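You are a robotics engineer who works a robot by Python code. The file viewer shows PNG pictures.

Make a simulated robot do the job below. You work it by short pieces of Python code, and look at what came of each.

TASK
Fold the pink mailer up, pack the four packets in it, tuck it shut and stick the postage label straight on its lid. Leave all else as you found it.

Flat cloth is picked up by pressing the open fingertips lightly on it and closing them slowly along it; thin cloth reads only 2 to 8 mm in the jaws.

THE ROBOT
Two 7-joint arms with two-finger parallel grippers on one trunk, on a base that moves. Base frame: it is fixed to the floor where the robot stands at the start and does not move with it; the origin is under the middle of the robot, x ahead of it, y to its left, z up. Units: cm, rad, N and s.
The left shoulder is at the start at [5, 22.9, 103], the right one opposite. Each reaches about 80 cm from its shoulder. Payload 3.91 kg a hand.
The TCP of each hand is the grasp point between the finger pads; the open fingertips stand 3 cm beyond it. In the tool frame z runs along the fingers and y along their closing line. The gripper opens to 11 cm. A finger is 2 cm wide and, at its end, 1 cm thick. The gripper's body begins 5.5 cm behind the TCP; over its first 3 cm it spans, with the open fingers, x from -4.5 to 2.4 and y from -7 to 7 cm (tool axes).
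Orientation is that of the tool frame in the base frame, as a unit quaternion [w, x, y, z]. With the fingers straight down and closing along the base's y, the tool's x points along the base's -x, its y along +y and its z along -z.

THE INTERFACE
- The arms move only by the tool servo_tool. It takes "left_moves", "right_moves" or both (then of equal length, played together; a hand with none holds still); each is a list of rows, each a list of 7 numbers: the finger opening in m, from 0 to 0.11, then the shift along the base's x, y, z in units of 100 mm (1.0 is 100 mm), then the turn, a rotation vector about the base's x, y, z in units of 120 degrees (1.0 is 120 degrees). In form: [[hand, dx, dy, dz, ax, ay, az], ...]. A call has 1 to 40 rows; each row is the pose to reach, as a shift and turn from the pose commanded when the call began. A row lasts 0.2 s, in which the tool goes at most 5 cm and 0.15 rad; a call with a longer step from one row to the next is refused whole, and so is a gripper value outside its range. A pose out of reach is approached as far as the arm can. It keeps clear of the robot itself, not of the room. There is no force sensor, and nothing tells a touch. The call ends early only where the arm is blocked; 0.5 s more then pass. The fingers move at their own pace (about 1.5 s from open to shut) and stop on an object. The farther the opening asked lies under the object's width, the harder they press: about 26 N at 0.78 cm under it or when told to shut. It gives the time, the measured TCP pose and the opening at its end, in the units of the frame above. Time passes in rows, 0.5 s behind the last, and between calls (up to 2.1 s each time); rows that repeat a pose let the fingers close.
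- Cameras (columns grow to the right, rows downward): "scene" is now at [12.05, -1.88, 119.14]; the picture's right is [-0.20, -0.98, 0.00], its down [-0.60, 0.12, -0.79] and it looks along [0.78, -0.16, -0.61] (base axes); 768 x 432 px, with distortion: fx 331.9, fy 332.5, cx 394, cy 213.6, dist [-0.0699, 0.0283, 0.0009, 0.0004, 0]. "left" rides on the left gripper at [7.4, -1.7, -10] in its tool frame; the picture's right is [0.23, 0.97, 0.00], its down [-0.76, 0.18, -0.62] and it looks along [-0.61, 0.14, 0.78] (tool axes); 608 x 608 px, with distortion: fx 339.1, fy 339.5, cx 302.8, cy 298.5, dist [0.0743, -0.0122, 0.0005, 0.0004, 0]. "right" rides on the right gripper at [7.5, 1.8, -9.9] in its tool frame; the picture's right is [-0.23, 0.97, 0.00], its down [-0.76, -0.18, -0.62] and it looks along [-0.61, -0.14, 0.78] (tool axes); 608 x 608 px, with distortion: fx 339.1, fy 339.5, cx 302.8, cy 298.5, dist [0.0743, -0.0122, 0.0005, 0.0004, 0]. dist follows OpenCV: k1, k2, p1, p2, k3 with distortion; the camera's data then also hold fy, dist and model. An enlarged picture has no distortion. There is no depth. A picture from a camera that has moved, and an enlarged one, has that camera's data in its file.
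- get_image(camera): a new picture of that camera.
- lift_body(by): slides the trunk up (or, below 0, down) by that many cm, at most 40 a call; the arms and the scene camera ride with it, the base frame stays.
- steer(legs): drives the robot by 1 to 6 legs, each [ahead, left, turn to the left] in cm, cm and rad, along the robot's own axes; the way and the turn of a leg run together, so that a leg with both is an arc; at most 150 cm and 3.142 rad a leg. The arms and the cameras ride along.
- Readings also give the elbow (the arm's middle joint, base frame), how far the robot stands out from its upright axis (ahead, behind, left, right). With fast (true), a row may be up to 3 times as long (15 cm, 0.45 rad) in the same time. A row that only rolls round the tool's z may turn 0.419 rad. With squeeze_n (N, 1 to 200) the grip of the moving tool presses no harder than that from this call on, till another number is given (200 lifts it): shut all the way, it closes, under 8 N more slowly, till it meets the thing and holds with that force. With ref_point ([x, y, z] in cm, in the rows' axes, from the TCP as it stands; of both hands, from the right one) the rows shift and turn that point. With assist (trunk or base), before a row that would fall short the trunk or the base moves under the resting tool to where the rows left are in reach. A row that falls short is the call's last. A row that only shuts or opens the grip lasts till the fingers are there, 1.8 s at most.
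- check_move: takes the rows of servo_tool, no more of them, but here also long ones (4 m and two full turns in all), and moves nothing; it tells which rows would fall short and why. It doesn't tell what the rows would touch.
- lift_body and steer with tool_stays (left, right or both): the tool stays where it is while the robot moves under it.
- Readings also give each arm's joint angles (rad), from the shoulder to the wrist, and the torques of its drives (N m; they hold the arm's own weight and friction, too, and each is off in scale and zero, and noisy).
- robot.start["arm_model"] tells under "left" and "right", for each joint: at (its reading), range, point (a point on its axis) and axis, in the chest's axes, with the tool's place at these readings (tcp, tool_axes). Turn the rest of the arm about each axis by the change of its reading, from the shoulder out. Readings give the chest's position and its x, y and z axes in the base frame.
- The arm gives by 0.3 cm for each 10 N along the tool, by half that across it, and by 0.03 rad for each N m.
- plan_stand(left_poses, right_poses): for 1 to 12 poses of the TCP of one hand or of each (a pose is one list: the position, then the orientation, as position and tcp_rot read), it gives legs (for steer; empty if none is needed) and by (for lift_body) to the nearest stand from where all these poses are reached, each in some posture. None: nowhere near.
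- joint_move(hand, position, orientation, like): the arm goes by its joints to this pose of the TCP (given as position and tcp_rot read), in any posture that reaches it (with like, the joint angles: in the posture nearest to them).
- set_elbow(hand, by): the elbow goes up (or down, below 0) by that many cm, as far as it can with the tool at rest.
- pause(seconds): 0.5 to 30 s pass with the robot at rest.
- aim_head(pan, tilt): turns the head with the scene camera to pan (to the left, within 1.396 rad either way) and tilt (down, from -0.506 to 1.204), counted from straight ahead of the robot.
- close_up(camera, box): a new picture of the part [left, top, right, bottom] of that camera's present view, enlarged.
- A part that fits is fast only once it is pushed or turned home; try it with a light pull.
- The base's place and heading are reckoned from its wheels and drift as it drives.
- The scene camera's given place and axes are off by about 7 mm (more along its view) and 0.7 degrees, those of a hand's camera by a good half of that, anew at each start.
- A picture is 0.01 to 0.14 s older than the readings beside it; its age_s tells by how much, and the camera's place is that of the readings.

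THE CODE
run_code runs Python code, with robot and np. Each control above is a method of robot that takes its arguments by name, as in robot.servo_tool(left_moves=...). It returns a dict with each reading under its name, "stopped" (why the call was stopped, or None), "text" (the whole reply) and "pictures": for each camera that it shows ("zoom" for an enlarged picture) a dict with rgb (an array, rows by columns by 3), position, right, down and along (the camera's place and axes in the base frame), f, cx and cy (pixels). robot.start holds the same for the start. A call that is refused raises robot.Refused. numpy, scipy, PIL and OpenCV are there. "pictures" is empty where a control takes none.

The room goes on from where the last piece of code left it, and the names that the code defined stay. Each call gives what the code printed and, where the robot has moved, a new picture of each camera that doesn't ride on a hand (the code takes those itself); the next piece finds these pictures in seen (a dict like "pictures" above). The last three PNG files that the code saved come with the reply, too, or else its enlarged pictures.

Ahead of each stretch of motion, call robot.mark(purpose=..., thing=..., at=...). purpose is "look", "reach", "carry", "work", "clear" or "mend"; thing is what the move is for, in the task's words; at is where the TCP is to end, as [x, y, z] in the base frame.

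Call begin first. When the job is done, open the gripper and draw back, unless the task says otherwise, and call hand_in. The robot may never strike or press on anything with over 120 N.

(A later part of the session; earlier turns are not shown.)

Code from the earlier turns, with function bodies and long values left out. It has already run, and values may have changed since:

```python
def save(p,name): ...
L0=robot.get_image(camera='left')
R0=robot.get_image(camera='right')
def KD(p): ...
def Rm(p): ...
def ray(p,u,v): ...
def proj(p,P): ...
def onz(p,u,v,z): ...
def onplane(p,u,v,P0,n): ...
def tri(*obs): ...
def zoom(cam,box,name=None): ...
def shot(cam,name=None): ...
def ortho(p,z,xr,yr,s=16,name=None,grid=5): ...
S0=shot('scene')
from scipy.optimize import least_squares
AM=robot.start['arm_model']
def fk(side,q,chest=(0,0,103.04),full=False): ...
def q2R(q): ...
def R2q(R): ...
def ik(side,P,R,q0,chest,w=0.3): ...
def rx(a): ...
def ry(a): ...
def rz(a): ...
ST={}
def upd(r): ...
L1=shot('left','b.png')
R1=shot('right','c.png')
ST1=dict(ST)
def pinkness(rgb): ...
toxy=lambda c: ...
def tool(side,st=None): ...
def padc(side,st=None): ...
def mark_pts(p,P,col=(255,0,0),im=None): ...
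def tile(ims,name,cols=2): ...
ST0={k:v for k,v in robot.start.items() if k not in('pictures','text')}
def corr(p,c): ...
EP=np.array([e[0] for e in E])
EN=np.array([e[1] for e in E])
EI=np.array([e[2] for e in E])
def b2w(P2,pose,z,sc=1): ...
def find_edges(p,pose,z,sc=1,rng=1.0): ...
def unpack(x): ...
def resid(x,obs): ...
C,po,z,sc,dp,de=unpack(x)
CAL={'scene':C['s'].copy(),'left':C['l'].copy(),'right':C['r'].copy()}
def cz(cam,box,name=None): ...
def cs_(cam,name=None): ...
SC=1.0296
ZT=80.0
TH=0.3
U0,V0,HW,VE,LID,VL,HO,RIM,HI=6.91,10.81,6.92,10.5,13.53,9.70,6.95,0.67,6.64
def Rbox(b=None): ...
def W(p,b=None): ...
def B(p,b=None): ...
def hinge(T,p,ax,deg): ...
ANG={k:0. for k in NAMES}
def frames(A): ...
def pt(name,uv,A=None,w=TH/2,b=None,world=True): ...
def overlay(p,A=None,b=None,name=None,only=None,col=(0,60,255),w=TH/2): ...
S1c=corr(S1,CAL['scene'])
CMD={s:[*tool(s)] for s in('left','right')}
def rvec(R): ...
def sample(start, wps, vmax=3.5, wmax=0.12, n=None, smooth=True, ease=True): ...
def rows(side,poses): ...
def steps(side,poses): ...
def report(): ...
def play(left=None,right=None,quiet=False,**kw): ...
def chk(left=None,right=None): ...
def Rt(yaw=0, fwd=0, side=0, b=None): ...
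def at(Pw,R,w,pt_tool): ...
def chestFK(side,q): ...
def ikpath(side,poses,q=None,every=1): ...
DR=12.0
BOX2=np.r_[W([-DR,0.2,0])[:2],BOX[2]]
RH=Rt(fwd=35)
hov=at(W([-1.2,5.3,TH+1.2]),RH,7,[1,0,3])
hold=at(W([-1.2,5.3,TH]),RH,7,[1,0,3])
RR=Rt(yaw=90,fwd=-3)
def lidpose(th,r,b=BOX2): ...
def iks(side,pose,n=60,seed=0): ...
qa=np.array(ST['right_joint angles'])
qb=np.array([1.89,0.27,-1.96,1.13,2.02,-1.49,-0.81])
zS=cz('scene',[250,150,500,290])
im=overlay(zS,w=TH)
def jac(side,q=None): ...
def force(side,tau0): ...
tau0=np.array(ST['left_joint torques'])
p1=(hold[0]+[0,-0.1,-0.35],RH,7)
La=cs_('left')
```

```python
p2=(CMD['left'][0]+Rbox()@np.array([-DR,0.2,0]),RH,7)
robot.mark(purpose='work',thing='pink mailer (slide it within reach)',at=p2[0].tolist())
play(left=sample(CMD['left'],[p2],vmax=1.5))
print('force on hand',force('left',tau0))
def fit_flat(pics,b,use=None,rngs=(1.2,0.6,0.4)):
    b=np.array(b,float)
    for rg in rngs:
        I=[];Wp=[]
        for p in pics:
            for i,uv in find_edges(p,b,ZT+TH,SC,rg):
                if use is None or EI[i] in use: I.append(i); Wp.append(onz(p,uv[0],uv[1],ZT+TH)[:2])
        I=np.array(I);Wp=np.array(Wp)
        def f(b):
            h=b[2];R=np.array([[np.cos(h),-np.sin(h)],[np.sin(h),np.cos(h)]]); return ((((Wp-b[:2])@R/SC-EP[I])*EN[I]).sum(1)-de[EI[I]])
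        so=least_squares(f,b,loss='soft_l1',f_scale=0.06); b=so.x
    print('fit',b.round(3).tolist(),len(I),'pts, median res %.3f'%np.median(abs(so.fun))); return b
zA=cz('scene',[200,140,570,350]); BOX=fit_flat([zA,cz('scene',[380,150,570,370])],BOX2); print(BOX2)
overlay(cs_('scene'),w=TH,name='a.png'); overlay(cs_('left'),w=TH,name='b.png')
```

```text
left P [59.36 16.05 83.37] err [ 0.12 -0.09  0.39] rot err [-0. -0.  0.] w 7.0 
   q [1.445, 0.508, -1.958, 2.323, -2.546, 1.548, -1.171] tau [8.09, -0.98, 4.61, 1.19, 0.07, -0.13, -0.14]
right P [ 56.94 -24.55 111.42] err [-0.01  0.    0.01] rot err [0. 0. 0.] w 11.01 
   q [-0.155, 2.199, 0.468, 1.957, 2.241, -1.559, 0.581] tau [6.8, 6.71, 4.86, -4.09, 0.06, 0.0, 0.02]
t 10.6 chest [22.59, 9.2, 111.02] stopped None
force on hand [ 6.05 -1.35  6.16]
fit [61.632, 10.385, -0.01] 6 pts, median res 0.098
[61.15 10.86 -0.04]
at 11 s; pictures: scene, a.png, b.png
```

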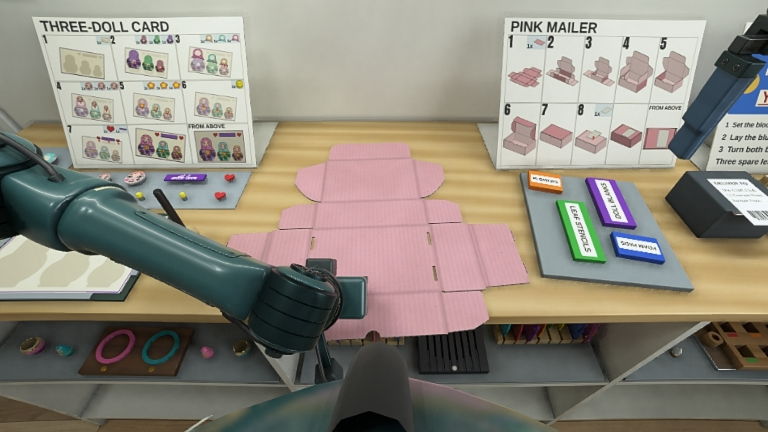

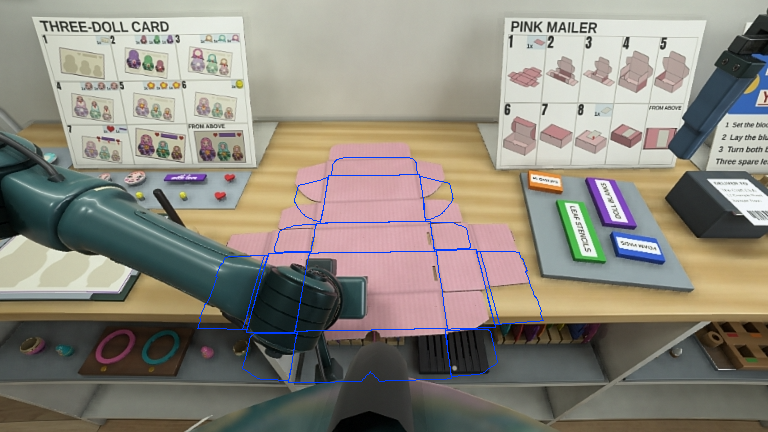

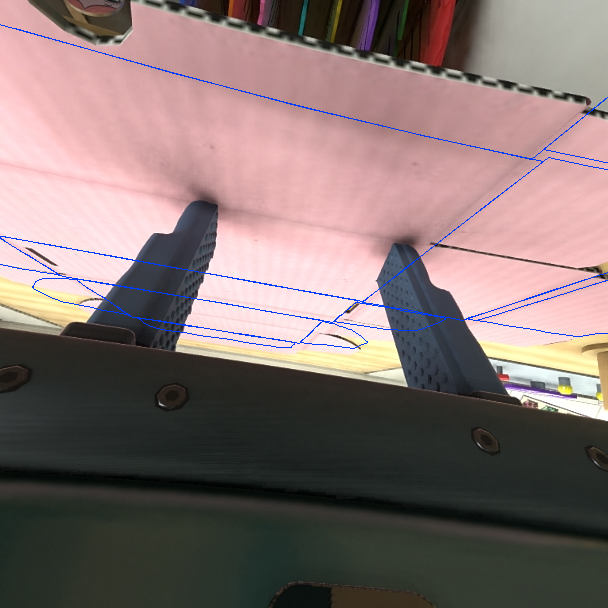

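```python
Sx=cs_('scene')
a_,b_=onz(Sx,433,240,80.3),onz(Sx,438,273,80.3); print(a_,b_)
g=np.array([67.0,10.6,0.0])
pics=[cz('scene',[220,135,560,345]),cz('scene',[370,190,560,340]),cz('scene',[280,135,470,240])]
BOX=fit_flat(pics,g,rngs=(2.0,1.2,0.6,0.4))
overlay(pics[0],w=TH,name='a.png'); overlay(cs_('left'),w=TH,name='b.png')
print(B(padc('left')))
```

```text
[70.88 -0.24 80.3 ] [63.99 -0.23 80.3 ]
fit [67.384, 10.559, 0.022] 193 pts, median res 0.020
[[-7.2   2.11  0.35]
 [-5.57  2.01  1.5 ]
 [-6.79  9.09  0.33]
 [-5.16  9.    1.48]]
at 11 s; pictures: a.png, b.png
```

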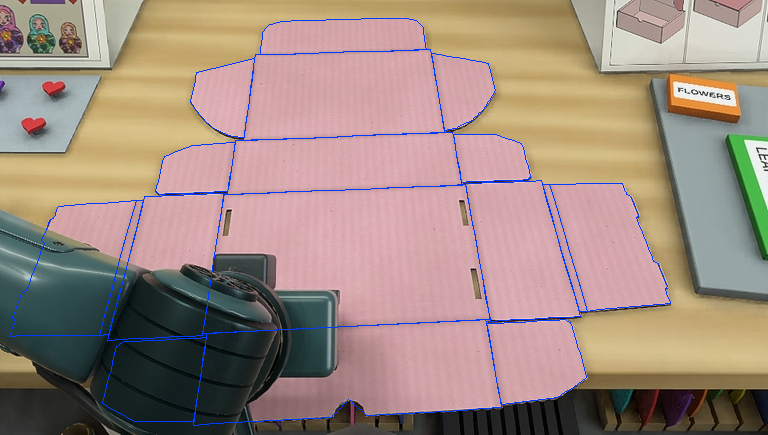

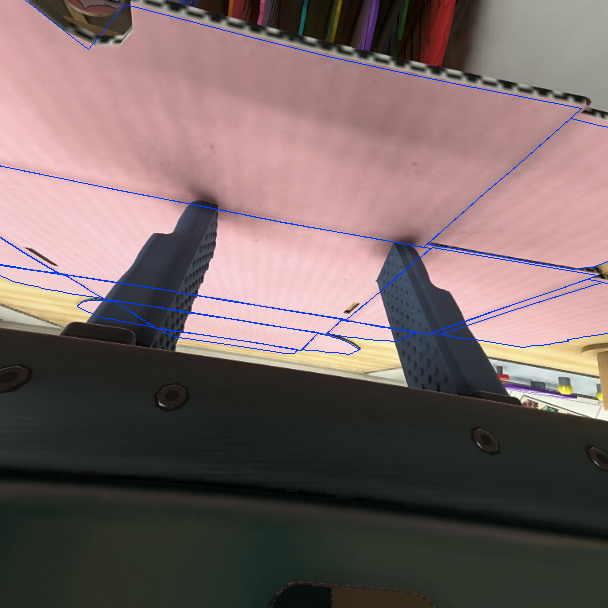

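```python
S0c=corr(S0,CAL['scene'])
print('pen top',tri((S0c,68,152),(S1c,157,189)),'holder top',tri((S0c,98,201),(S1c,187,233)))
RH0=Rt(fwd=0)
ZC=0.06   # touch height found by the left hand over the model's
h1=at(W([3.0,5.5,TH+ZC+1.0]),RH0,7,[0,0,3]); h2=at(W([3.0,5.5,TH+ZC-0.8]),RH0,7,[0,0,3])
up=(CMD['left'][0]+[0.5,0,1.8],CMD['left'][1],7)
pl=sample(CMD['left'],[up,h1,h2]); chk(left=pl); ikpath('left',pl,every=3)
RF=Rt(yaw=90,fwd=6,side=10); print(RF)
NEAR=[0,5.5,3]; print(RF@np.array(NEAR))
f0=at(W([-14.8,-8,4]),RF,11,NEAR)
for m,q in iks('right',f0,n=30)[:6]: print(round(m,2),q,chestFK('right',q)[2][3].round(0))
```

```text
pen top (array([70.39, 41.32, 93.83]), [0.09, 0.09]) holder top (array([70.71, 41.7 , 83.63]), [0.26, 0.26])
every row is in reach
0 [ 1.48  0.52 -1.93  2.34 -2.5   1.55 -1.19] err 0.00 0.000 elbow [ 57.  45. 108.]
3 [ 1.51  0.56 -1.78  2.01 -2.03  1.36 -1.57] err 0.00 0.000 elbow [ 56.  45. 109.]
6 [ 1.48  0.47 -1.69  1.6  -1.66  1.42 -1.93] err 0.00 0.000 elbow [ 57.  43. 108.]
7 [ 1.45  0.46 -1.7   1.59 -1.69  1.39 -1.93] err 0.00 0.000 elbow [ 57.  43. 107.]
[[ 0.02 -0.99  0.1 ]
 [-0.98 -0.    0.17]
 [-0.17 -0.1  -0.98]]
[-5.17  0.51 -3.5 ]
0.35 [ 1.12  0.59 -1.27  2.16  1.2  -1.62 -0.15] [ 50. -30. 100.]
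0.21 [ 0.91  0.51 -1.05  2.16  1.08 -1.8  -0.23] [ 49. -28.  95.]
0.04 [ 0.73  0.4  -0.87  2.16  0.95 -1.96 -0.34] [ 47. -25.  90.]
0.0 [ 0.69  0.37 -0.82  2.16  0.91 -2.01 -0.38] [ 46. -24.  89.]
0.0 [ 0.69  0.37 -0.82  2.16 -2.23  2.01  2.77] [ 46. -24.  89.]
0.0 [ 0.69  0.37 -0.82  2.16 -2.23  2.01  2.77] [ 46. -24.  89.]
at 11 s; pictures: scene
```

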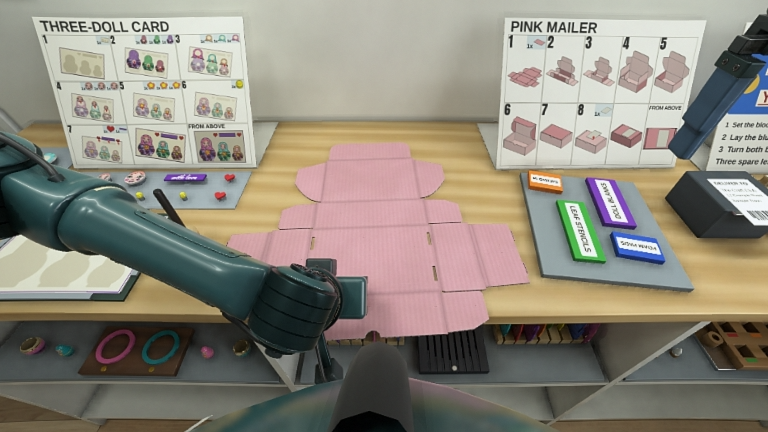

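```python
robot.mark(purpose='reach',thing='pink mailer (hold the base down)',at=h2[0].tolist())
pl=sample(CMD['left'],[up,h1])+sample(h1,[h2],vmax=0.9)
play(left=pl)
RF=Rt(yaw=90,fwd=6,side=0)
f0=at(W([-15.0,-8.5,9]),Rt(yaw=90,fwd=6,side=10),11,NEAR)
ax=np.array(ST['chest axes']).T; c=np.array(ST['chest position']); qb=np.array([1.5,0.6,-1.65,2.1,1.5,-1.4,-0.05])
for _ in range(3): qb,e,er=ik('right',ax.T@(f0[0]-c),ax.T@f0[1],qb,np.zeros(3))
print(qb,e,er,f0[0]); qa=np.array(ST['right_joint angles'])
for s in np.linspace(0,1,9):
    P,T,pts=chestFK('right',qa+s*(qb-qa)); print(P.round(0),T[:,2].round(2),pts[3].round(0),pts[5].round(0))
```

```text
left P [70.28 16.05 83.2 ] err [ 0.01 -0.07  0.64] rot err [ 0. -0.  0.] w 7.02 
   q [1.482, 0.459, -1.73, 1.595, -1.66, 1.374, -1.929] tau [8.27, -1.24, 3.19, -1.42, -0.14, -0.8, -0.11]
right P [ 56.89 -24.41 111.49] err [-0.06  0.14  0.08] rot err [0. 0. 0.] w 11.01 
   q [-0.155, 2.199, 0.468, 1.958, 2.241, -1.557, 0.583] tau [6.19, 6.32, 4.62, -3.77, -0.02, 0.11, 0.05]
t 12.9 chest [22.51, 9.12, 110.99] stopped None
[ 1.58  0.64 -1.57  2.19  1.48 -1.39 -0.07] 3.129353595900638e-11 9.950815748463206e-13 [57.74  1.23 92.5 ]
[ 57. -24. 111.] [ 0. -0. -1.] [ 30. -39. 129.] [ 57. -24. 130.]
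[ 56. -29. 108.] [ 0.06  0.1  -0.99] [ 27. -42. 124.] [ 55. -31. 127.]
[ 55. -31. 104.] [ 0.09  0.22 -0.97] [ 25. -44. 119.] [ 54. -35. 123.]
[ 56. -28. 100.] [ 0.1   0.33 -0.94] [ 27. -45. 113.] [ 54. -35. 118.]
[ 58. -23.  96.] [ 0.08  0.41 -0.91] [ 30. -45. 108.] [ 57. -31. 114.]
[ 59. -16.  95.] [ 0.05  0.44 -0.9 ] [ 36. -43. 105.] [ 59. -25. 112.]
[60. -9. 94.] [ 0.02  0.41 -0.91] [ 42. -40. 105.] [ 60. -17. 111.]
[59. -3. 93.] [ 0.03  0.32 -0.95] [ 48. -37. 107.] [ 58.  -9. 111.]
[58.  1. 93.] [ 0.1   0.17 -0.98] [ 52. -32. 111.] [ 56.  -2. 111.]
at 13 s; pictures: scene
```

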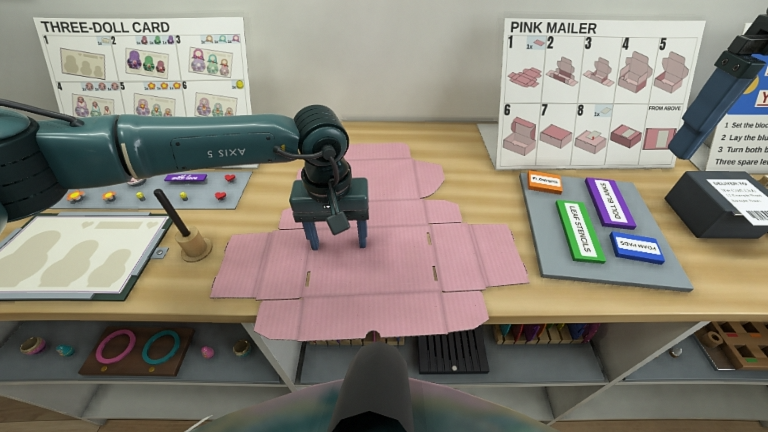

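```python
tauL=np.array(ST['left_joint torques'])
f1=at(W([-14.3,-8.5,-0.5]),RF,11,NEAR)
robot.mark(purpose='reach',thing='pink mailer (front wall)',at=f1[0].tolist())
r=upd(robot.joint_move(hand='right',position=f0[0].tolist(),orientation=R2q(f0[1]),like=qb.tolist()))
CMD['right']=[f0[0],f0[1],11]; report()
pics=[cz('scene',[200,135,560,345]),cz('right',[100,0,560,400])]
BOX=fit_flat(pics,BOX,rngs=(0.8,0.5)); fit_flat(pics[1:],BOX,rngs=(0.8,0.5))
overlay(cs_('right'),w=TH,name='a.png')
def fpose(th,dr=0.0,dz=0.5,side=0,v=-8.5):
    t=np.radians(th); u=-U0-(HW-dr)*np.cos(t)-0.15*np.sin(t); w=0.15+(HW-dr)*np.sin(t)-0.15*np.cos(t)
    return at(W([u,v,w-dz]),Rt(yaw=90,fwd=6,side=side),11,NEAR)
f1=at(W([-14.3,-8.5,-0.5]),RF,11,NEAR)
chk(right=sample(CMD['right'],[f1,fpose(0),fpose(30),fpose(60,side=5),fpose(90,side=15),fpose(120,side=20),fpose(140,side=20)]))
```

```text
left P [70.29 16.04 83.2 ] err [ 0.02 -0.08  0.64] rot err [ 0. -0.  0.] w 7.02 
   q [1.494, 0.459, -1.744, 1.595, -1.649, 1.367, -1.927] tau [8.99, -1.29, 3.56, -0.39, 0.02, -0.68, -0.02]
right P [57.66  1.15 92.46] err [-0.08 -0.08 -0.04] rot err [-0. -0. -0.] w 11.01 
   q [1.546, 0.642, -1.543, 2.192, 1.47, -1.412, -0.061] tau [10.75, 0.15, 5.9, -0.4, 0.0, 0.26, 0.06]
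t 16.7 chest [22.53, 9.23, 111.05] stopped None
fit [67.385, 10.556, 0.021] 95 pts, median res 0.035
fit [67.567, 10.59, 0.013] 3 pts, median res 0.000
every row is in reach
at 17 s; pictures: scene, a.png
```

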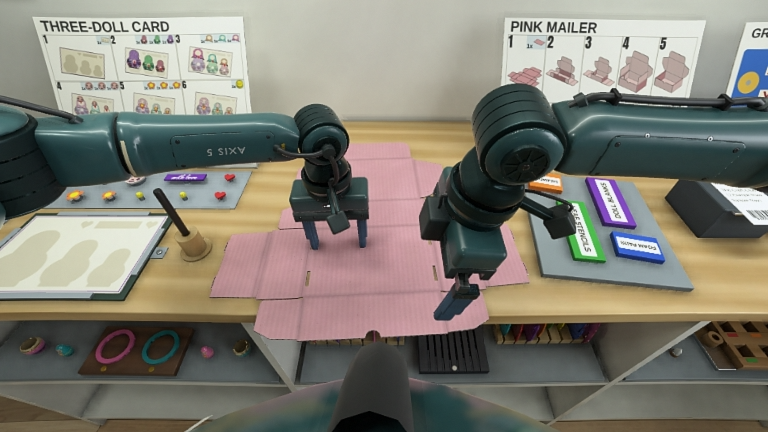

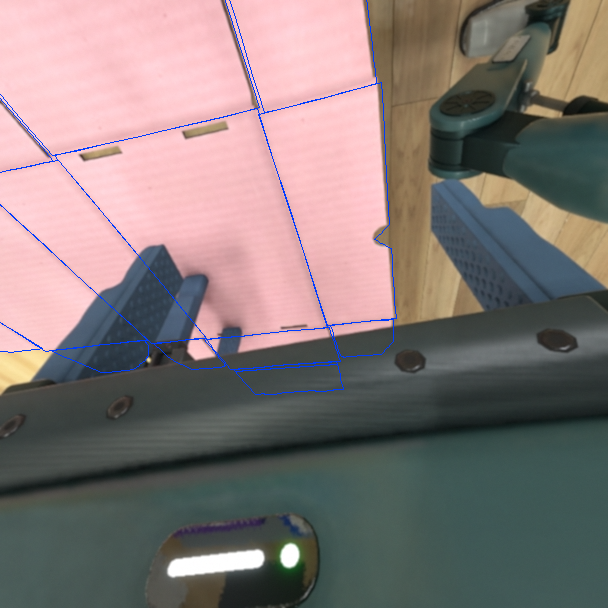

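```python
tauR=np.array(ST['right_joint torques'])
pl=sample(CMD['right'],[(f1[0]+[0,0,2],RF,11),f1],vmax=3)+sample(f1,[fpose(0,dr=0.2)],vmax=0.4)
play(right=pl)
print(B(padc('right')))
zz=cz('right',[370,110,520,260]); im=overlay(zz,w=TH); mark_pts(zz,padc('right'),im=im).save('a.png')
```

```text
left P [70.29 16.04 83.2 ] err [ 0.02 -0.08  0.64] rot err [ 0. -0.  0.] w 7.02 
   q [1.494, 0.459, -1.744, 1.595, -1.649, 1.367, -1.927] tau [7.89, -1.45, 3.55, -0.51, -0.09, -0.73, -0.01]
right P [59.07  1.87 83.15] err [-0.02 -0.01  0.09] rot err [0.   0.   0.01] w 11.01 
   q [1.424, 0.487, -1.721, 2.037, 1.253, -1.428, -0.047] tau [12.84, -0.63, 6.88, -0.35, -0.56, 0.09, 0.01]
t 18.1 chest [22.53, 9.23, 111.04] stopped None
[[ -2.71  -9.48   0.72]
 [ -2.72  -7.48   0.73]
 [-13.66  -9.53  -0.4 ]
 [-13.67  -7.53  -0.39]]
at 18 s; pictures: scene, a.png
```

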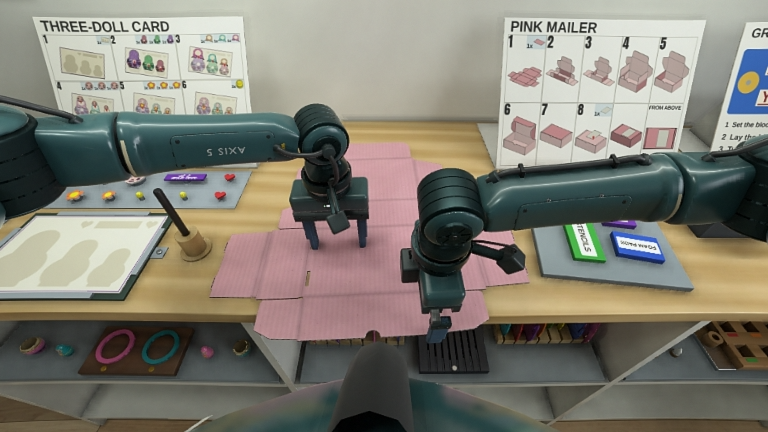

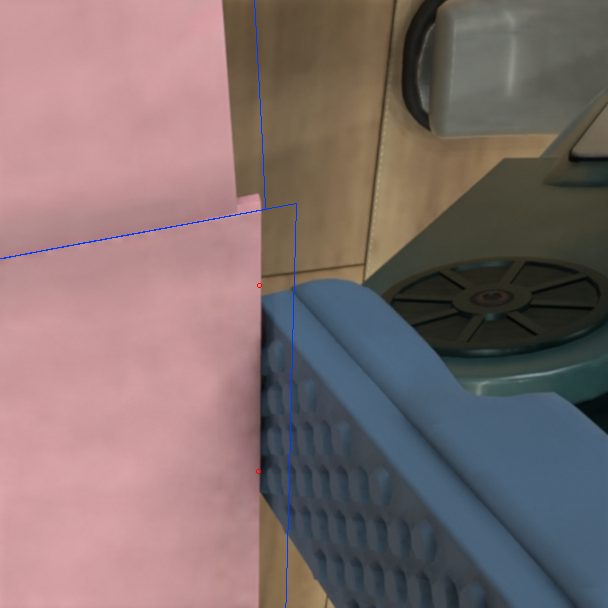

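```python
def intool(p,side,st=None):
    P,R,w=tool(side,st); return R.T@(np.array(p['position'])-P),Rm(p)@R
np.set_printoptions(precision=3)
Rn=shot('right'); Ln=shot('left'); Rn2=shot('right')
for p,s,st in((R0['pictures']['right'],'right',ST0),(R1,'right',ST1),(Rn,'right',ST),(Rn2,'right',ST),(L0['pictures']['left'],'left',ST0),(L1,'left',ST1),(Ln,'left',ST)):
    a,b=intool(p,s,st); print(s,a,b[2],b[0])
print(Rn['position'],Rn2['position'],ST['right_position'])
BOXn=fit_flat([cz('scene',[200,135,560,345]),cz('scene',[280,135,470,240]),cz('scene',[200,220,400,345])],BOX,rngs=(0.8,0.5))
overlay(cs_('right'),w=TH,name='a.png'); overlay(cs_('left'),w=TH,name='b.png')
```

```text
right [ 7.646  1.796 -9.864] [-0.607 -0.141  0.782] [-0.229  0.974 -0.003]
right [ 7.522  2.005 -9.801] [-0.605 -0.144  0.783] [-0.229  0.974  0.002]
right [ 7.548  1.735 -9.909] [-0.609 -0.141  0.781] [-0.226  0.974 -0.001]
right [ 7.548  1.735 -9.909] [-0.609 -0.141  0.781] [-0.226  0.974 -0.001]
left [ 7.29  -1.75  -9.965] [-0.607  0.142  0.782] [ 0.228  0.974 -0.   ]
left [  7.242  -1.851 -10.125] [-0.606  0.141  0.782] [ 0.227  0.974 -0.   ]
left [  7.277  -1.63  -10.155] [-0.609  0.142  0.781] [0.228 0.974 0.001]
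[56.53 -5.76 92.82] [56.53 -5.76 92.82] [59.07, 1.87, 83.15]
fit [67.384, 10.545, 0.021] 150 pts, median res 0.020
at 18 s; pictures: a.png, b.png
```

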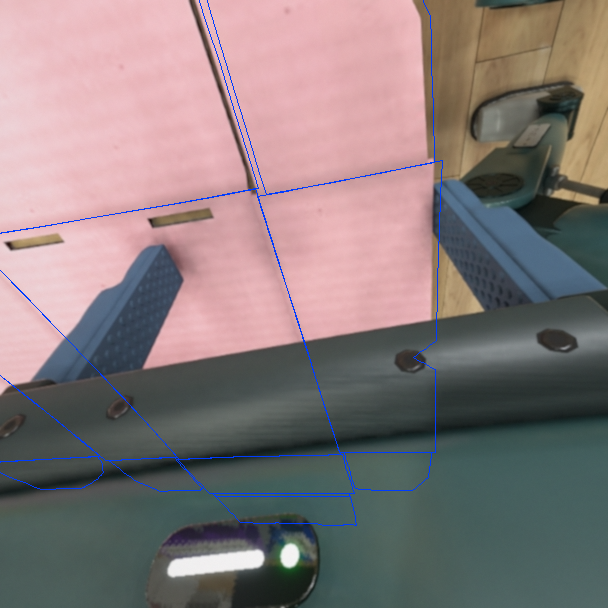

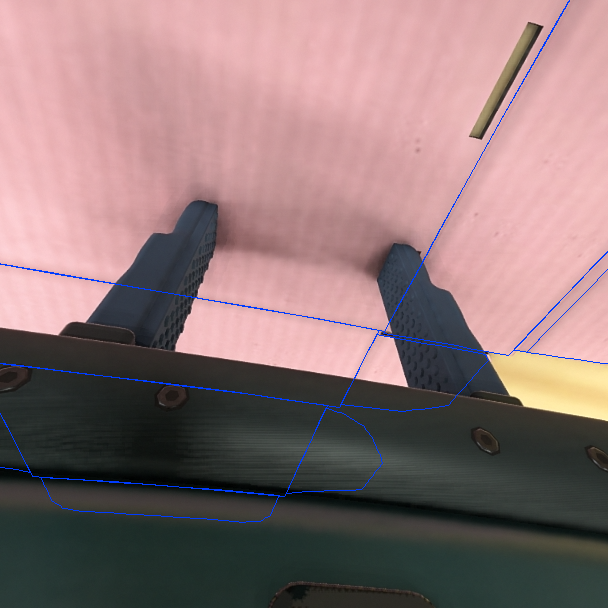

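```python
MOUNT={'right':intool(corr(R1,CAL['right']),'right',ST1),'left':intool(corr(L1,CAL['left']),'left',ST1)}
print(MOUNT)
def fix(p,cam):
    if cam=='scene': return corr(p,CAL[cam])
    P,R,w=tool(cam); q=dict(p); q['position']=P+R@MOUNT[cam][0]; q['right'],q['down'],q['along']=MOUNT[cam][1]@R.T; return q
def cz(cam,box,name=None): return fix(zoom(cam,box,name),cam)
def cs_(cam,name=None): return fix(shot(cam,name),cam)
np.set_printoptions(precision=2)
zz=cz('right',[370,110,520,260]); Rn=cs_('right')
print(proj(zz,padc('right'))[2:])
print('edge',B(onz(zz,261,400,80.36)),'corner',B(onz(zz,260,194,80.36)),'slots',B(onz(Rn,181,218,80.36)),B(onz(Rn,34,242,80.36)))
```

```text
{'right': (array([  6.81 ,   1.82 , -10.147]), array([[-0.227,  0.974, -0.007],
       [-0.762, -0.182, -0.621],
       [-0.606, -0.136,  0.784]])), 'left': (array([ 7.014, -1.648, -9.577]), array([[ 0.226,  0.974,  0.002],
       [-0.761,  0.178, -0.625],
       [-0.609,  0.14 ,  0.781]]))}
[[238.73 297.85]
 [240.25 484.19]]
edge [-13.73  -8.82   0.36] corner [-13.71 -10.74   0.36] slots [ -3.68 -10.3    0.36] [  3.56 -10.31   0.36]
at 18 s; pictures: 096_zoom.png
```

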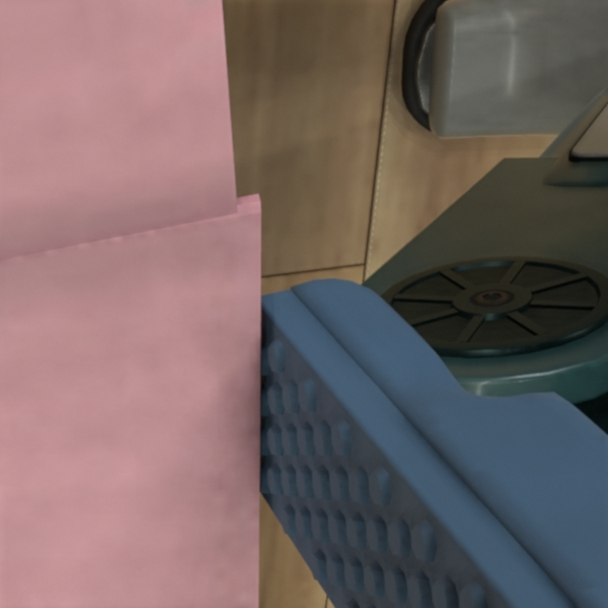

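```python
robot.mark(purpose='work',thing='pink mailer (fold the front wall up)',at=fpose(130,side=20)[0].tolist())
pl=[fpose(0,0.33),fpose(2,0.38),fpose(6,0.40),fpose(12,0.42),fpose(20,0.45),fpose(28,0.48),fpose(35,0.5),fpose(40,0.5)]
play(right=pl); print('force',force('right',tauR))
zz=cz('right',[370,110,520,260],'a.png'); A=dict(ANG,F=40); overlay(cs_('right'),A,w=TH,name='b.png')
```

```text
left P [70.41 16.14 83.32] err [0.14 0.02 0.76] rot err [ 0.   -0.    0.01] w 7.01 
   q [1.491, 0.456, -1.745, 1.592, -1.655, 1.361, -1.922] tau [8.71, -1.46, 2.88, -0.83, 0.05, -0.19, -0.23]
right P [60.58  1.99 87.32] err [-0.22  0.07  0.1 ] rot err [ 0.   -0.    0.01] w 11.01 
   q [1.497, 0.487, -1.665, 2.011, 1.354, -1.47, -0.094] tau [12.46, -0.74, 6.04, 0.07, 0.0, -0.04, 0.0]
t 20.0 chest [22.55, 9.16, 111.25] stopped None
force [ 1.18 -0.06 -3.7 ]
at 20 s; pictures: scene, a.png, b.png
```

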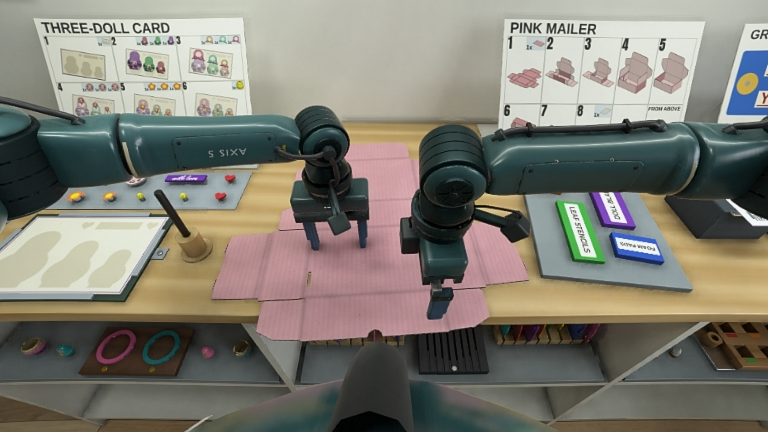

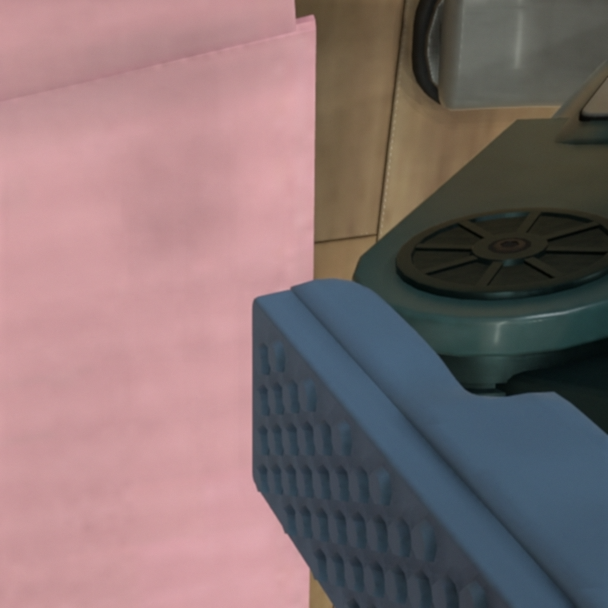

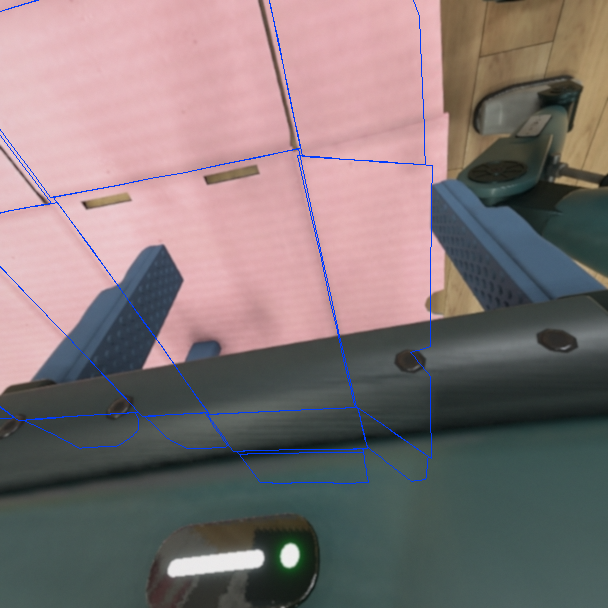

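```python
BOXo=BOX.copy()
BOX=fit_flat([cz('scene',[200,135,560,345]),cz('scene',[280,135,470,240]),cz('scene',[200,220,400,345])],BOX,use=range(4,13),rngs=(0.8,0.5)); print(B(np.r_[BOX[:2],80],BOXo))
zz=cz('right',[370,110,520,260]); Rn=cs_('right'); zS=cz('scene',[240,270,500,350],'a.png')
print('slots',B(onz(Rn,232,175,80.36)),B(onz(Rn,107,202,80.36)))
for a in (0,5,10,15,20):
    P=pt('F',[(-13.78,-10.7),(-13.78,10.6)],dict(ANG,F=a),w=TH); print(a,proj(zz,P)[0],proj(zS,P).ravel())
print(B(padc('left')))
```

```text
fit [67.596, 10.466, 0.037] 113 pts, median res 0.022
[ 0.21 -0.09  0.  ]
slots [ -3.71 -10.11   0.36] [  3.66 -10.05   0.36]
0 [305.05   2.83] [619.69 276.43 177.25 307.78]
5 [313.71  17.14] [621.12 270.2  174.79 301.66]
10 [317.19  33.51] [622.35 262.88 172.46 294.39]
15 [314.95  51.94] [623.36 254.52 170.27 286.03]
20 [306.48  72.39] [624.13 245.19 168.27 276.64]
[[2.01 2.07 0.32]
 [4.01 2.05 0.32]
 [2.06 9.08 0.32]
 [4.06 9.06 0.32]]
at 20 s; pictures: a.png
```

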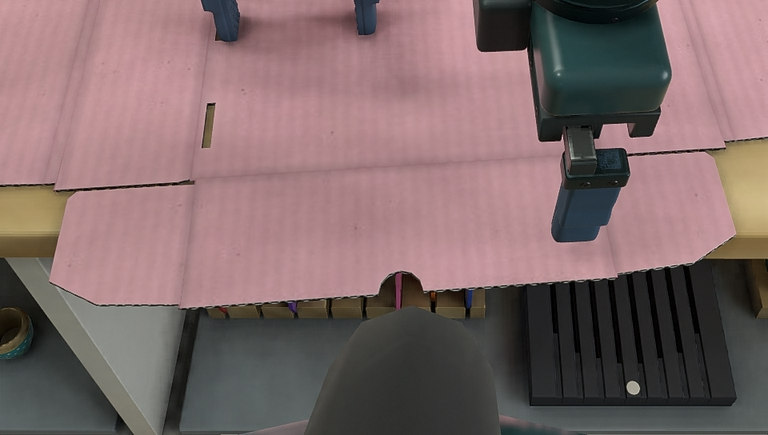

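```python
def fpose(th,dr=0.0,s=2.0,al=15,side=0,v=-8.5):
    t=np.radians(th); L=6.85-dr; u=-U0-L*np.cos(t)-0.15*np.sin(t); w=0.2+L*np.sin(t)-0.15*np.cos(t)
    return at(W([u,v,w]),Rt(yaw=90,fwd=al,side=side),11,[0,5.5,3-s])
g0=fpose(0,-0.15)
robot.mark(purpose='mend',thing='pink mailer (get under the front wall again)',at=g0[0].tolist())
a1=(g0[0]+Rbox()@[-1.3,0,3.6],g0[1],11); a2=(g0[0]+Rbox()@[-1.0,0,0.3],g0[1],11)
play(right=sample(CMD['right'],[a1,a2,g0],vmax=1.6),quiet=True)
tauR=np.array(ST['right_joint torques'])
robot.mark(purpose='work',thing='pink mailer (fold the front wall up)',at=fpose(130,side=20)[0].tolist())
play(right=[fpose(0,0.1),fpose(3,0.2),fpose(8,0.25),fpose(12,0.25)]); print('force',force('right',tauR))
zS=cz('scene',[240,270,500,350],'a.png'); zz=cz('right',[370,110,560,300],'b.png')
for a in (0,5,10,15,20):
    P=pt('F',[(-13.78,-10.7),(-13.78,10.6)],dict(ANG,F=a),w=TH); print(a,proj(zz,P)[0],proj(zS,P).ravel())
```

```text
left P [70.42 16.13 83.32] err [0.15 0.01 0.76] rot err [ 0.   -0.01  0.01] w 7.01 
   q [1.489, 0.456, -1.745, 1.59, -1.655, 1.36, -1.922] tau [8.1, -1.68, 3.17, -0.68, 0.14, -0.32, -0.23]
right P [59.27  1.69 83.61] err [-0.31  0.03 -0.2 ] rot err [-0.  0.  0.] w 11.01 
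   q [1.436, 0.497, -1.763, 2.129, 1.07, -1.429, 0.049] tau [13.41, -0.3, 7.37, -0.11, -0.94, 0.31, 0.13]
t 22.8 chest [22.54, 9.14, 111.24] stopped None
force [-3.42 -1.93 -2.05]
0 [252.18 155.32] [619.26 276.08 176.85 307.5 ]
5 [251.37 176.7 ] [620.68 269.85 174.38 301.38]
10 [244.71 200.24] [621.9  262.52 172.04 294.11]
15 [231.64 225.84] [622.91 254.16 169.85 285.74]
20 [211.65 253.33] [623.67 244.82 167.85 276.35]
at 23 s; pictures: scene, a.png, b.png
```

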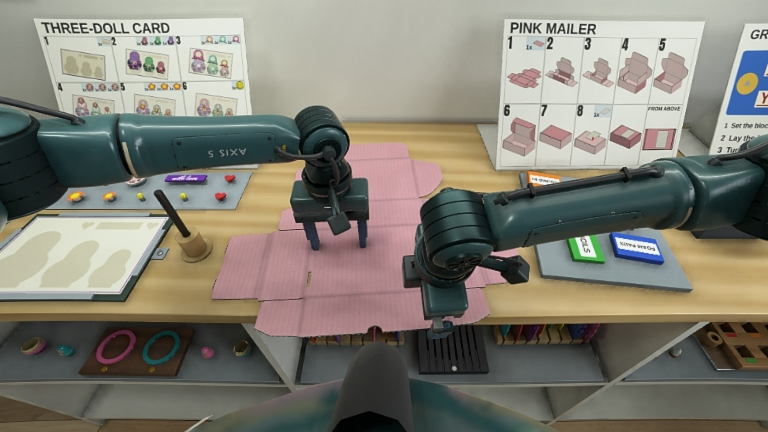

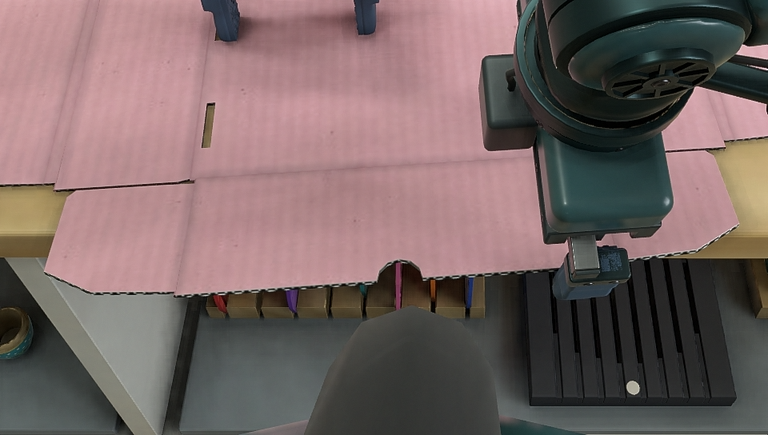

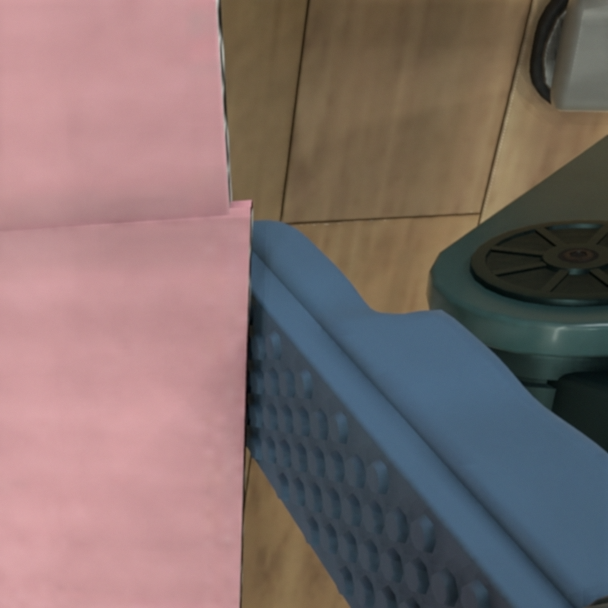

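```python
def fpose2(th,r=5.4,al=8,side=15,v=-8.5,gap=0):
    t=np.radians(th); h=0.15+gap; u=-U0-r*np.cos(t)-h*np.sin(t); w=0.2+r*np.sin(t)-h*np.cos(t)
    return at(W([u,v,w]),Rt(yaw=90,fwd=al,side=side),11,[0,5.5,3])
wp=[fpose(20,0.2),fpose(32,0.15,side=2),fpose(45,0.1,side=5),fpose(60,0.1,side=8),fpose(75,0.1,side=11),fpose2(90,5.1,al=13,side=13),fpose2(105,5.3,al=10),fpose2(120,5.4)]
pl=sample(CMD['right'],wp,vmax=1.0); chk(right=pl)
play(right=pl); print('force',force('right',tauR))
overlay(cs_('right'),dict(ANG,F=120),name='a.png',only=['F','eFR','eFL','base','oR']); overlay(cz('scene',[230,200,530,350]),dict(ANG,F=120),name='b.png')
```

```text
every row is in reach
left P [70.51 15.98 83.3 ] err [ 0.24 -0.14  0.74] rot err [ 0.   -0.    0.01] w 6.97 
   q [1.492, 0.452, -1.744, 1.585, -1.649, 1.365, -1.927] tau [7.73, -1.06, 3.09, -0.3, 0.49, 0.31, -0.28]
right P [68.56  0.96 88.9 ] err [-0.08 -0.07  0.34] rot err [0.01 0.   0.01] w 11.01 
   q [1.48, 0.602, -1.587, 1.806, 1.473, -1.223, -0.424] tau [12.91, 0.14, 6.12, -1.5, -0.67, 0.46, -0.04]
t 26.0 chest [22.53, 8.99, 111.11] stopped None
force [-6.43 -1.26  1.5 ]
at 26 s; pictures: scene, a.png, b.png
```

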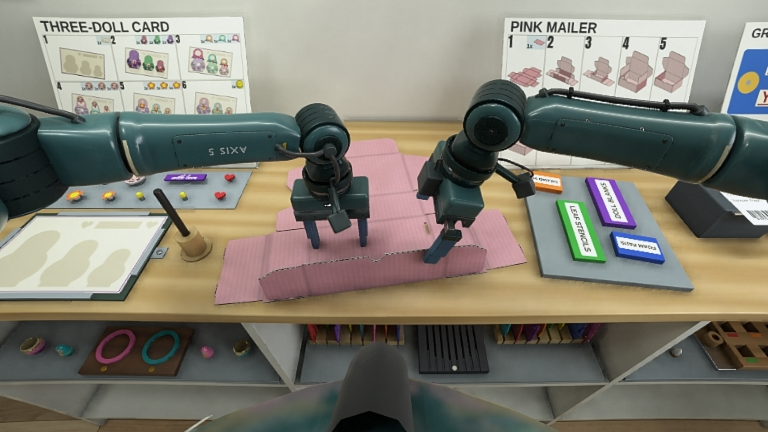

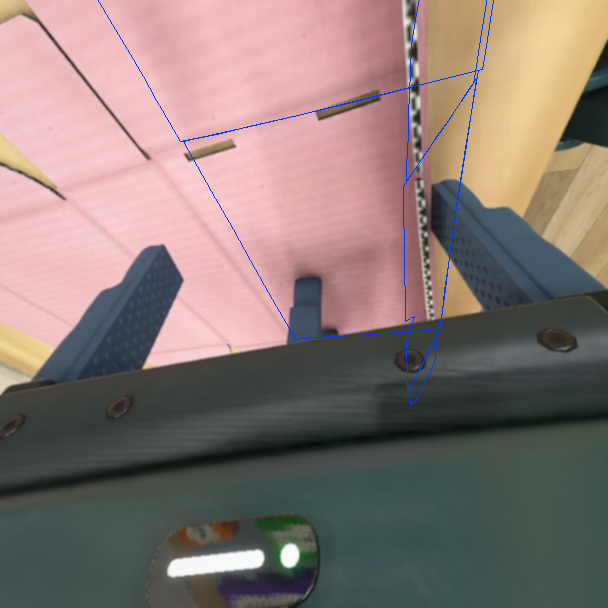

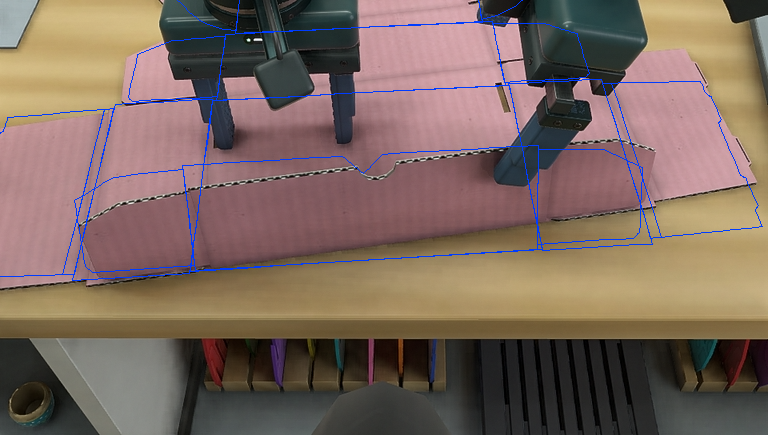

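```python
def fit_model(obs,free=(),A=None,b=None,pose=True,extra=None):
    A=dict(A or ANG); b=np.array(BOX if b is None else b,float)
    def un(x):
        A2=dict(A); A2.update({k:x[3+i] for i,k in enumerate(free)}); return A2,(x[:3] if pose else b)
    def f(x):
        A2,b2=un(x); out=[]
        for o in obs:
            p,nm,uv,px=o[:4]; w=o[4] if len(o)>4 else TH/2
            O,d=ray(p,*px)
            if np.ndim(uv)==2:
                P=pt(nm,uv,A2,w,b2); n=np.cross(d,P[1]-P[0]); out.append([(P[0]-O)@n/np.linalg.norm(n)])
            else:
                P=pt(nm,uv,A2,w,b2)[0]-O; out.append(P-d*(P@d))
        out.append((x[:3]-b)*[.01,.01,.1]); out.append((x[3:]-[A[k] for k in free])*0.001)
        return np.concatenate(out)
    so=least_squares(f,np.r_[b,[A[k] for k in free]],loss='soft_l1',f_scale=0.15); A2,b2=un(so.x)
    print('box',np.round(b2,3).tolist(),{k:round(float(A2[k]),1) for k in free},'max res %.2f rms %.2f'%(abs(so.fun).max(),np.sqrt(np.mean(so.fun**2)))); return A2,np.array(b2)
zS=cz('scene',[230,200,530,350]); Rn=cs_('right')
b1=fit_flat([cz('scene',[200,130,560,345]),cz('scene',[280,130,470,240]),cz('scene',[200,220,400,345]),cz('scene',[400,190,560,300])],[68.2,10,0.12],use=range(4,13),rngs=(1.8,1.0,0.5))
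A1,_=fit_model([(zS,'F',(-13.83,10.5),(189,191)),(zS,'eFR',(-13.33,-14.5),(620,140)),(zS,'eFR',(-11.98,-16.94),(655,150)),(zS,'eFL',(-11.98,16.94),(80,226)),(zS,'F',(-12.65,0),(376,179))],['F'],dict(ANG,F=105),b1,pose=False)
overlay(zS,A1,b1,'a.png'); overlay(Rn,A1,b1,'b.png'); overlay(cs_('left'),A1,b1,'c.png'); print(B(padc('left'),b1),B(padc('right'),b1))
```

```text
fit [68.704, 10.22, 0.125] 147 pts, median res 0.019
box [68.704, 10.22, 0.125] {'F': 97.4} max res 0.11 rms 0.05
[[1.19 2.12 0.3 ]
 [3.18 1.92 0.3 ]
 [1.87 9.05 0.3 ]
 [3.86 8.86 0.3 ]] [[  4.51 -10.04   6.49]
 [  4.67  -8.12   7.02]
 [ -6.33  -8.73   5.04]
 [ -6.16  -6.8    5.57]]
at 26 s; pictures: a.png, b.png, c.png
```

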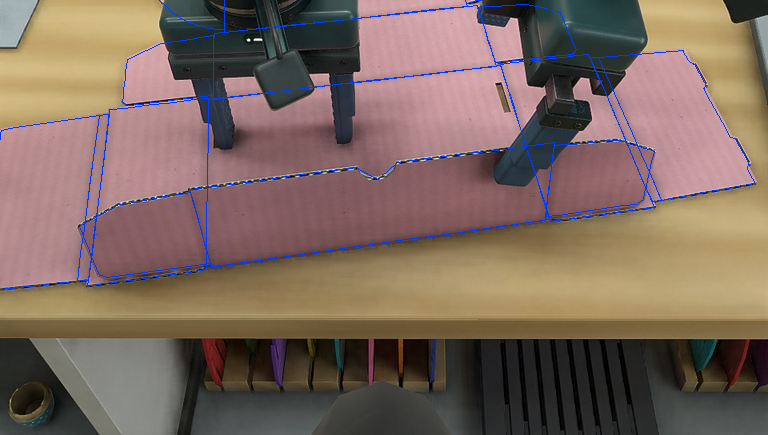

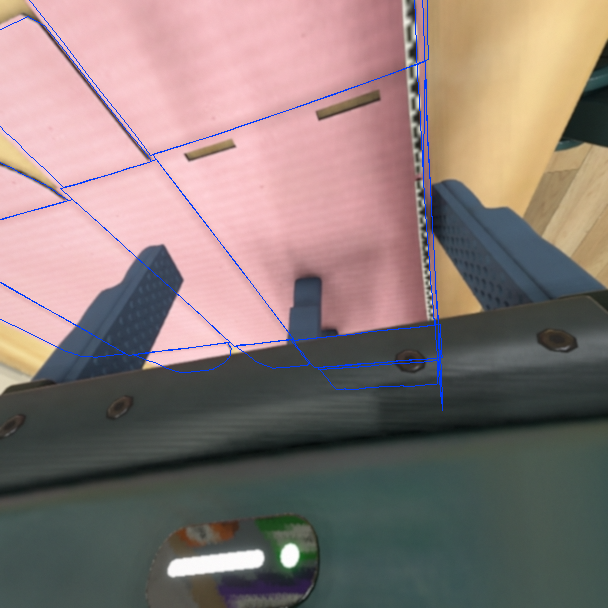

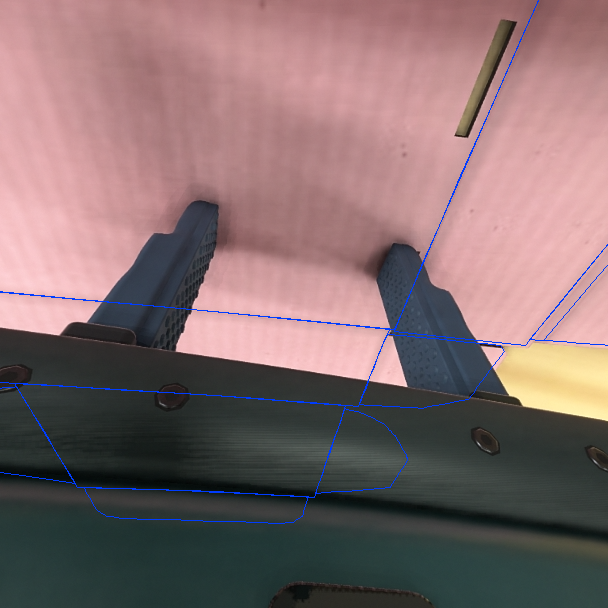

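```python
BOX=b1; ANG.update(A1)
c1=at(W([-12.3,-7.5,4.6]),Rt(yaw=90,fwd=5,side=15),11,[0,5.5,3])
robot.mark(purpose='reach',thing='pink mailer (pinch the front wall)',at=c1[0].tolist())
play(right=sample(CMD['right'],[c1],vmax=1.8))
zS=cz('scene',[230,200,530,350],'a.png'); overlay(cs_('right'),dict(ANG,F=70),name='b.png',only=['F','eFR','eFL','base','oR'])
```

```text
left P [70.51 15.98 83.3 ] err [ 0.24 -0.14  0.74] rot err [ 0.   -0.    0.01] w 6.97 
   q [1.492, 0.454, -1.742, 1.587, -1.649, 1.365, -1.927] tau [7.98, -1.16, 2.53, -0.26, 0.34, 0.26, -0.11]
right P [62.63  0.93 88.1 ] err [-0.1  -0.07  0.15] rot err [0. 0. 0.] w 11.01 
   q [1.452, 0.66, -1.593, 1.986, 1.471, -1.244, -0.4] tau [12.07, -0.23, 6.38, 0.08, 0.16, 0.18, 0.03]
t 27.1 chest [22.57, 8.98, 111.1] stopped None
at 27 s; pictures: scene, a.png, b.png
```

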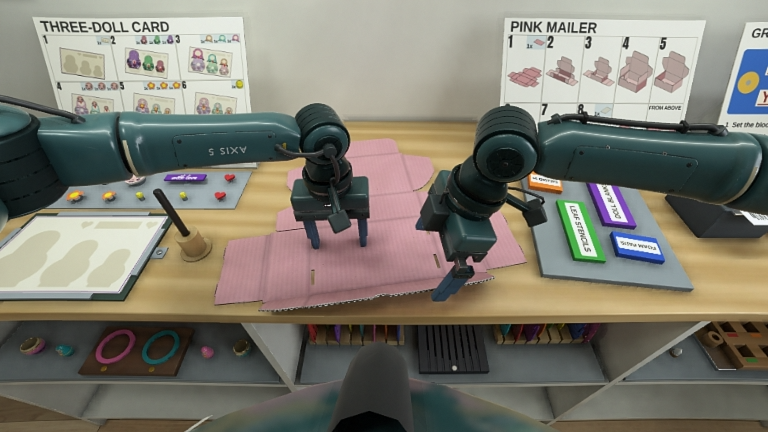

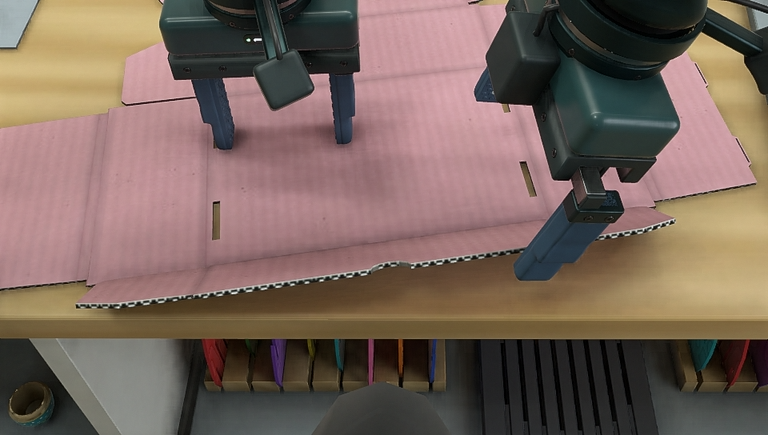

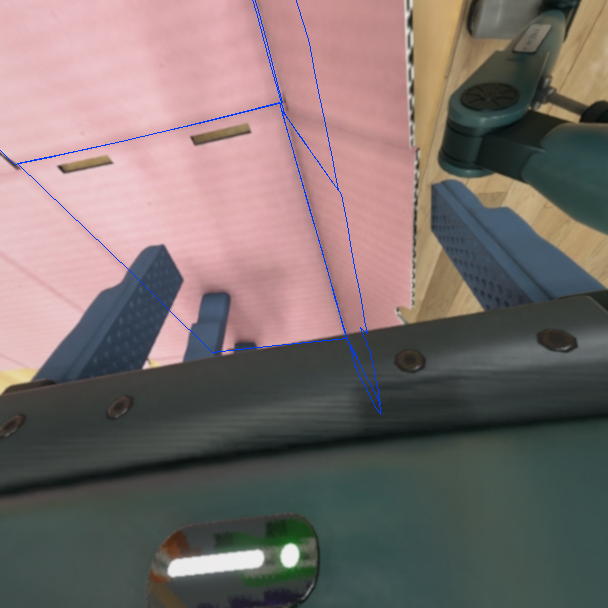

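```python
Rn=cs_('right')
A1,_=fit_model([(zS,'eFR',(-11.98,-16.94),(676,221)),(zS,'eFL',(-11.98,16.94),(77,306)),(zS,'F',((-13.83,3),(-13.83,9)),(280,286)),(Rn,'F',(-13.83,-10.6),(418,149))],['F'],dict(ANG,F=50),pose=False)
ANG.update(A1); overlay(Rn,name='a.png')
```

```text
box [68.704, 10.22, 0.125] {'F': 46.1} max res 0.17 rms 0.05
at 27 s; pictures: a.png
```

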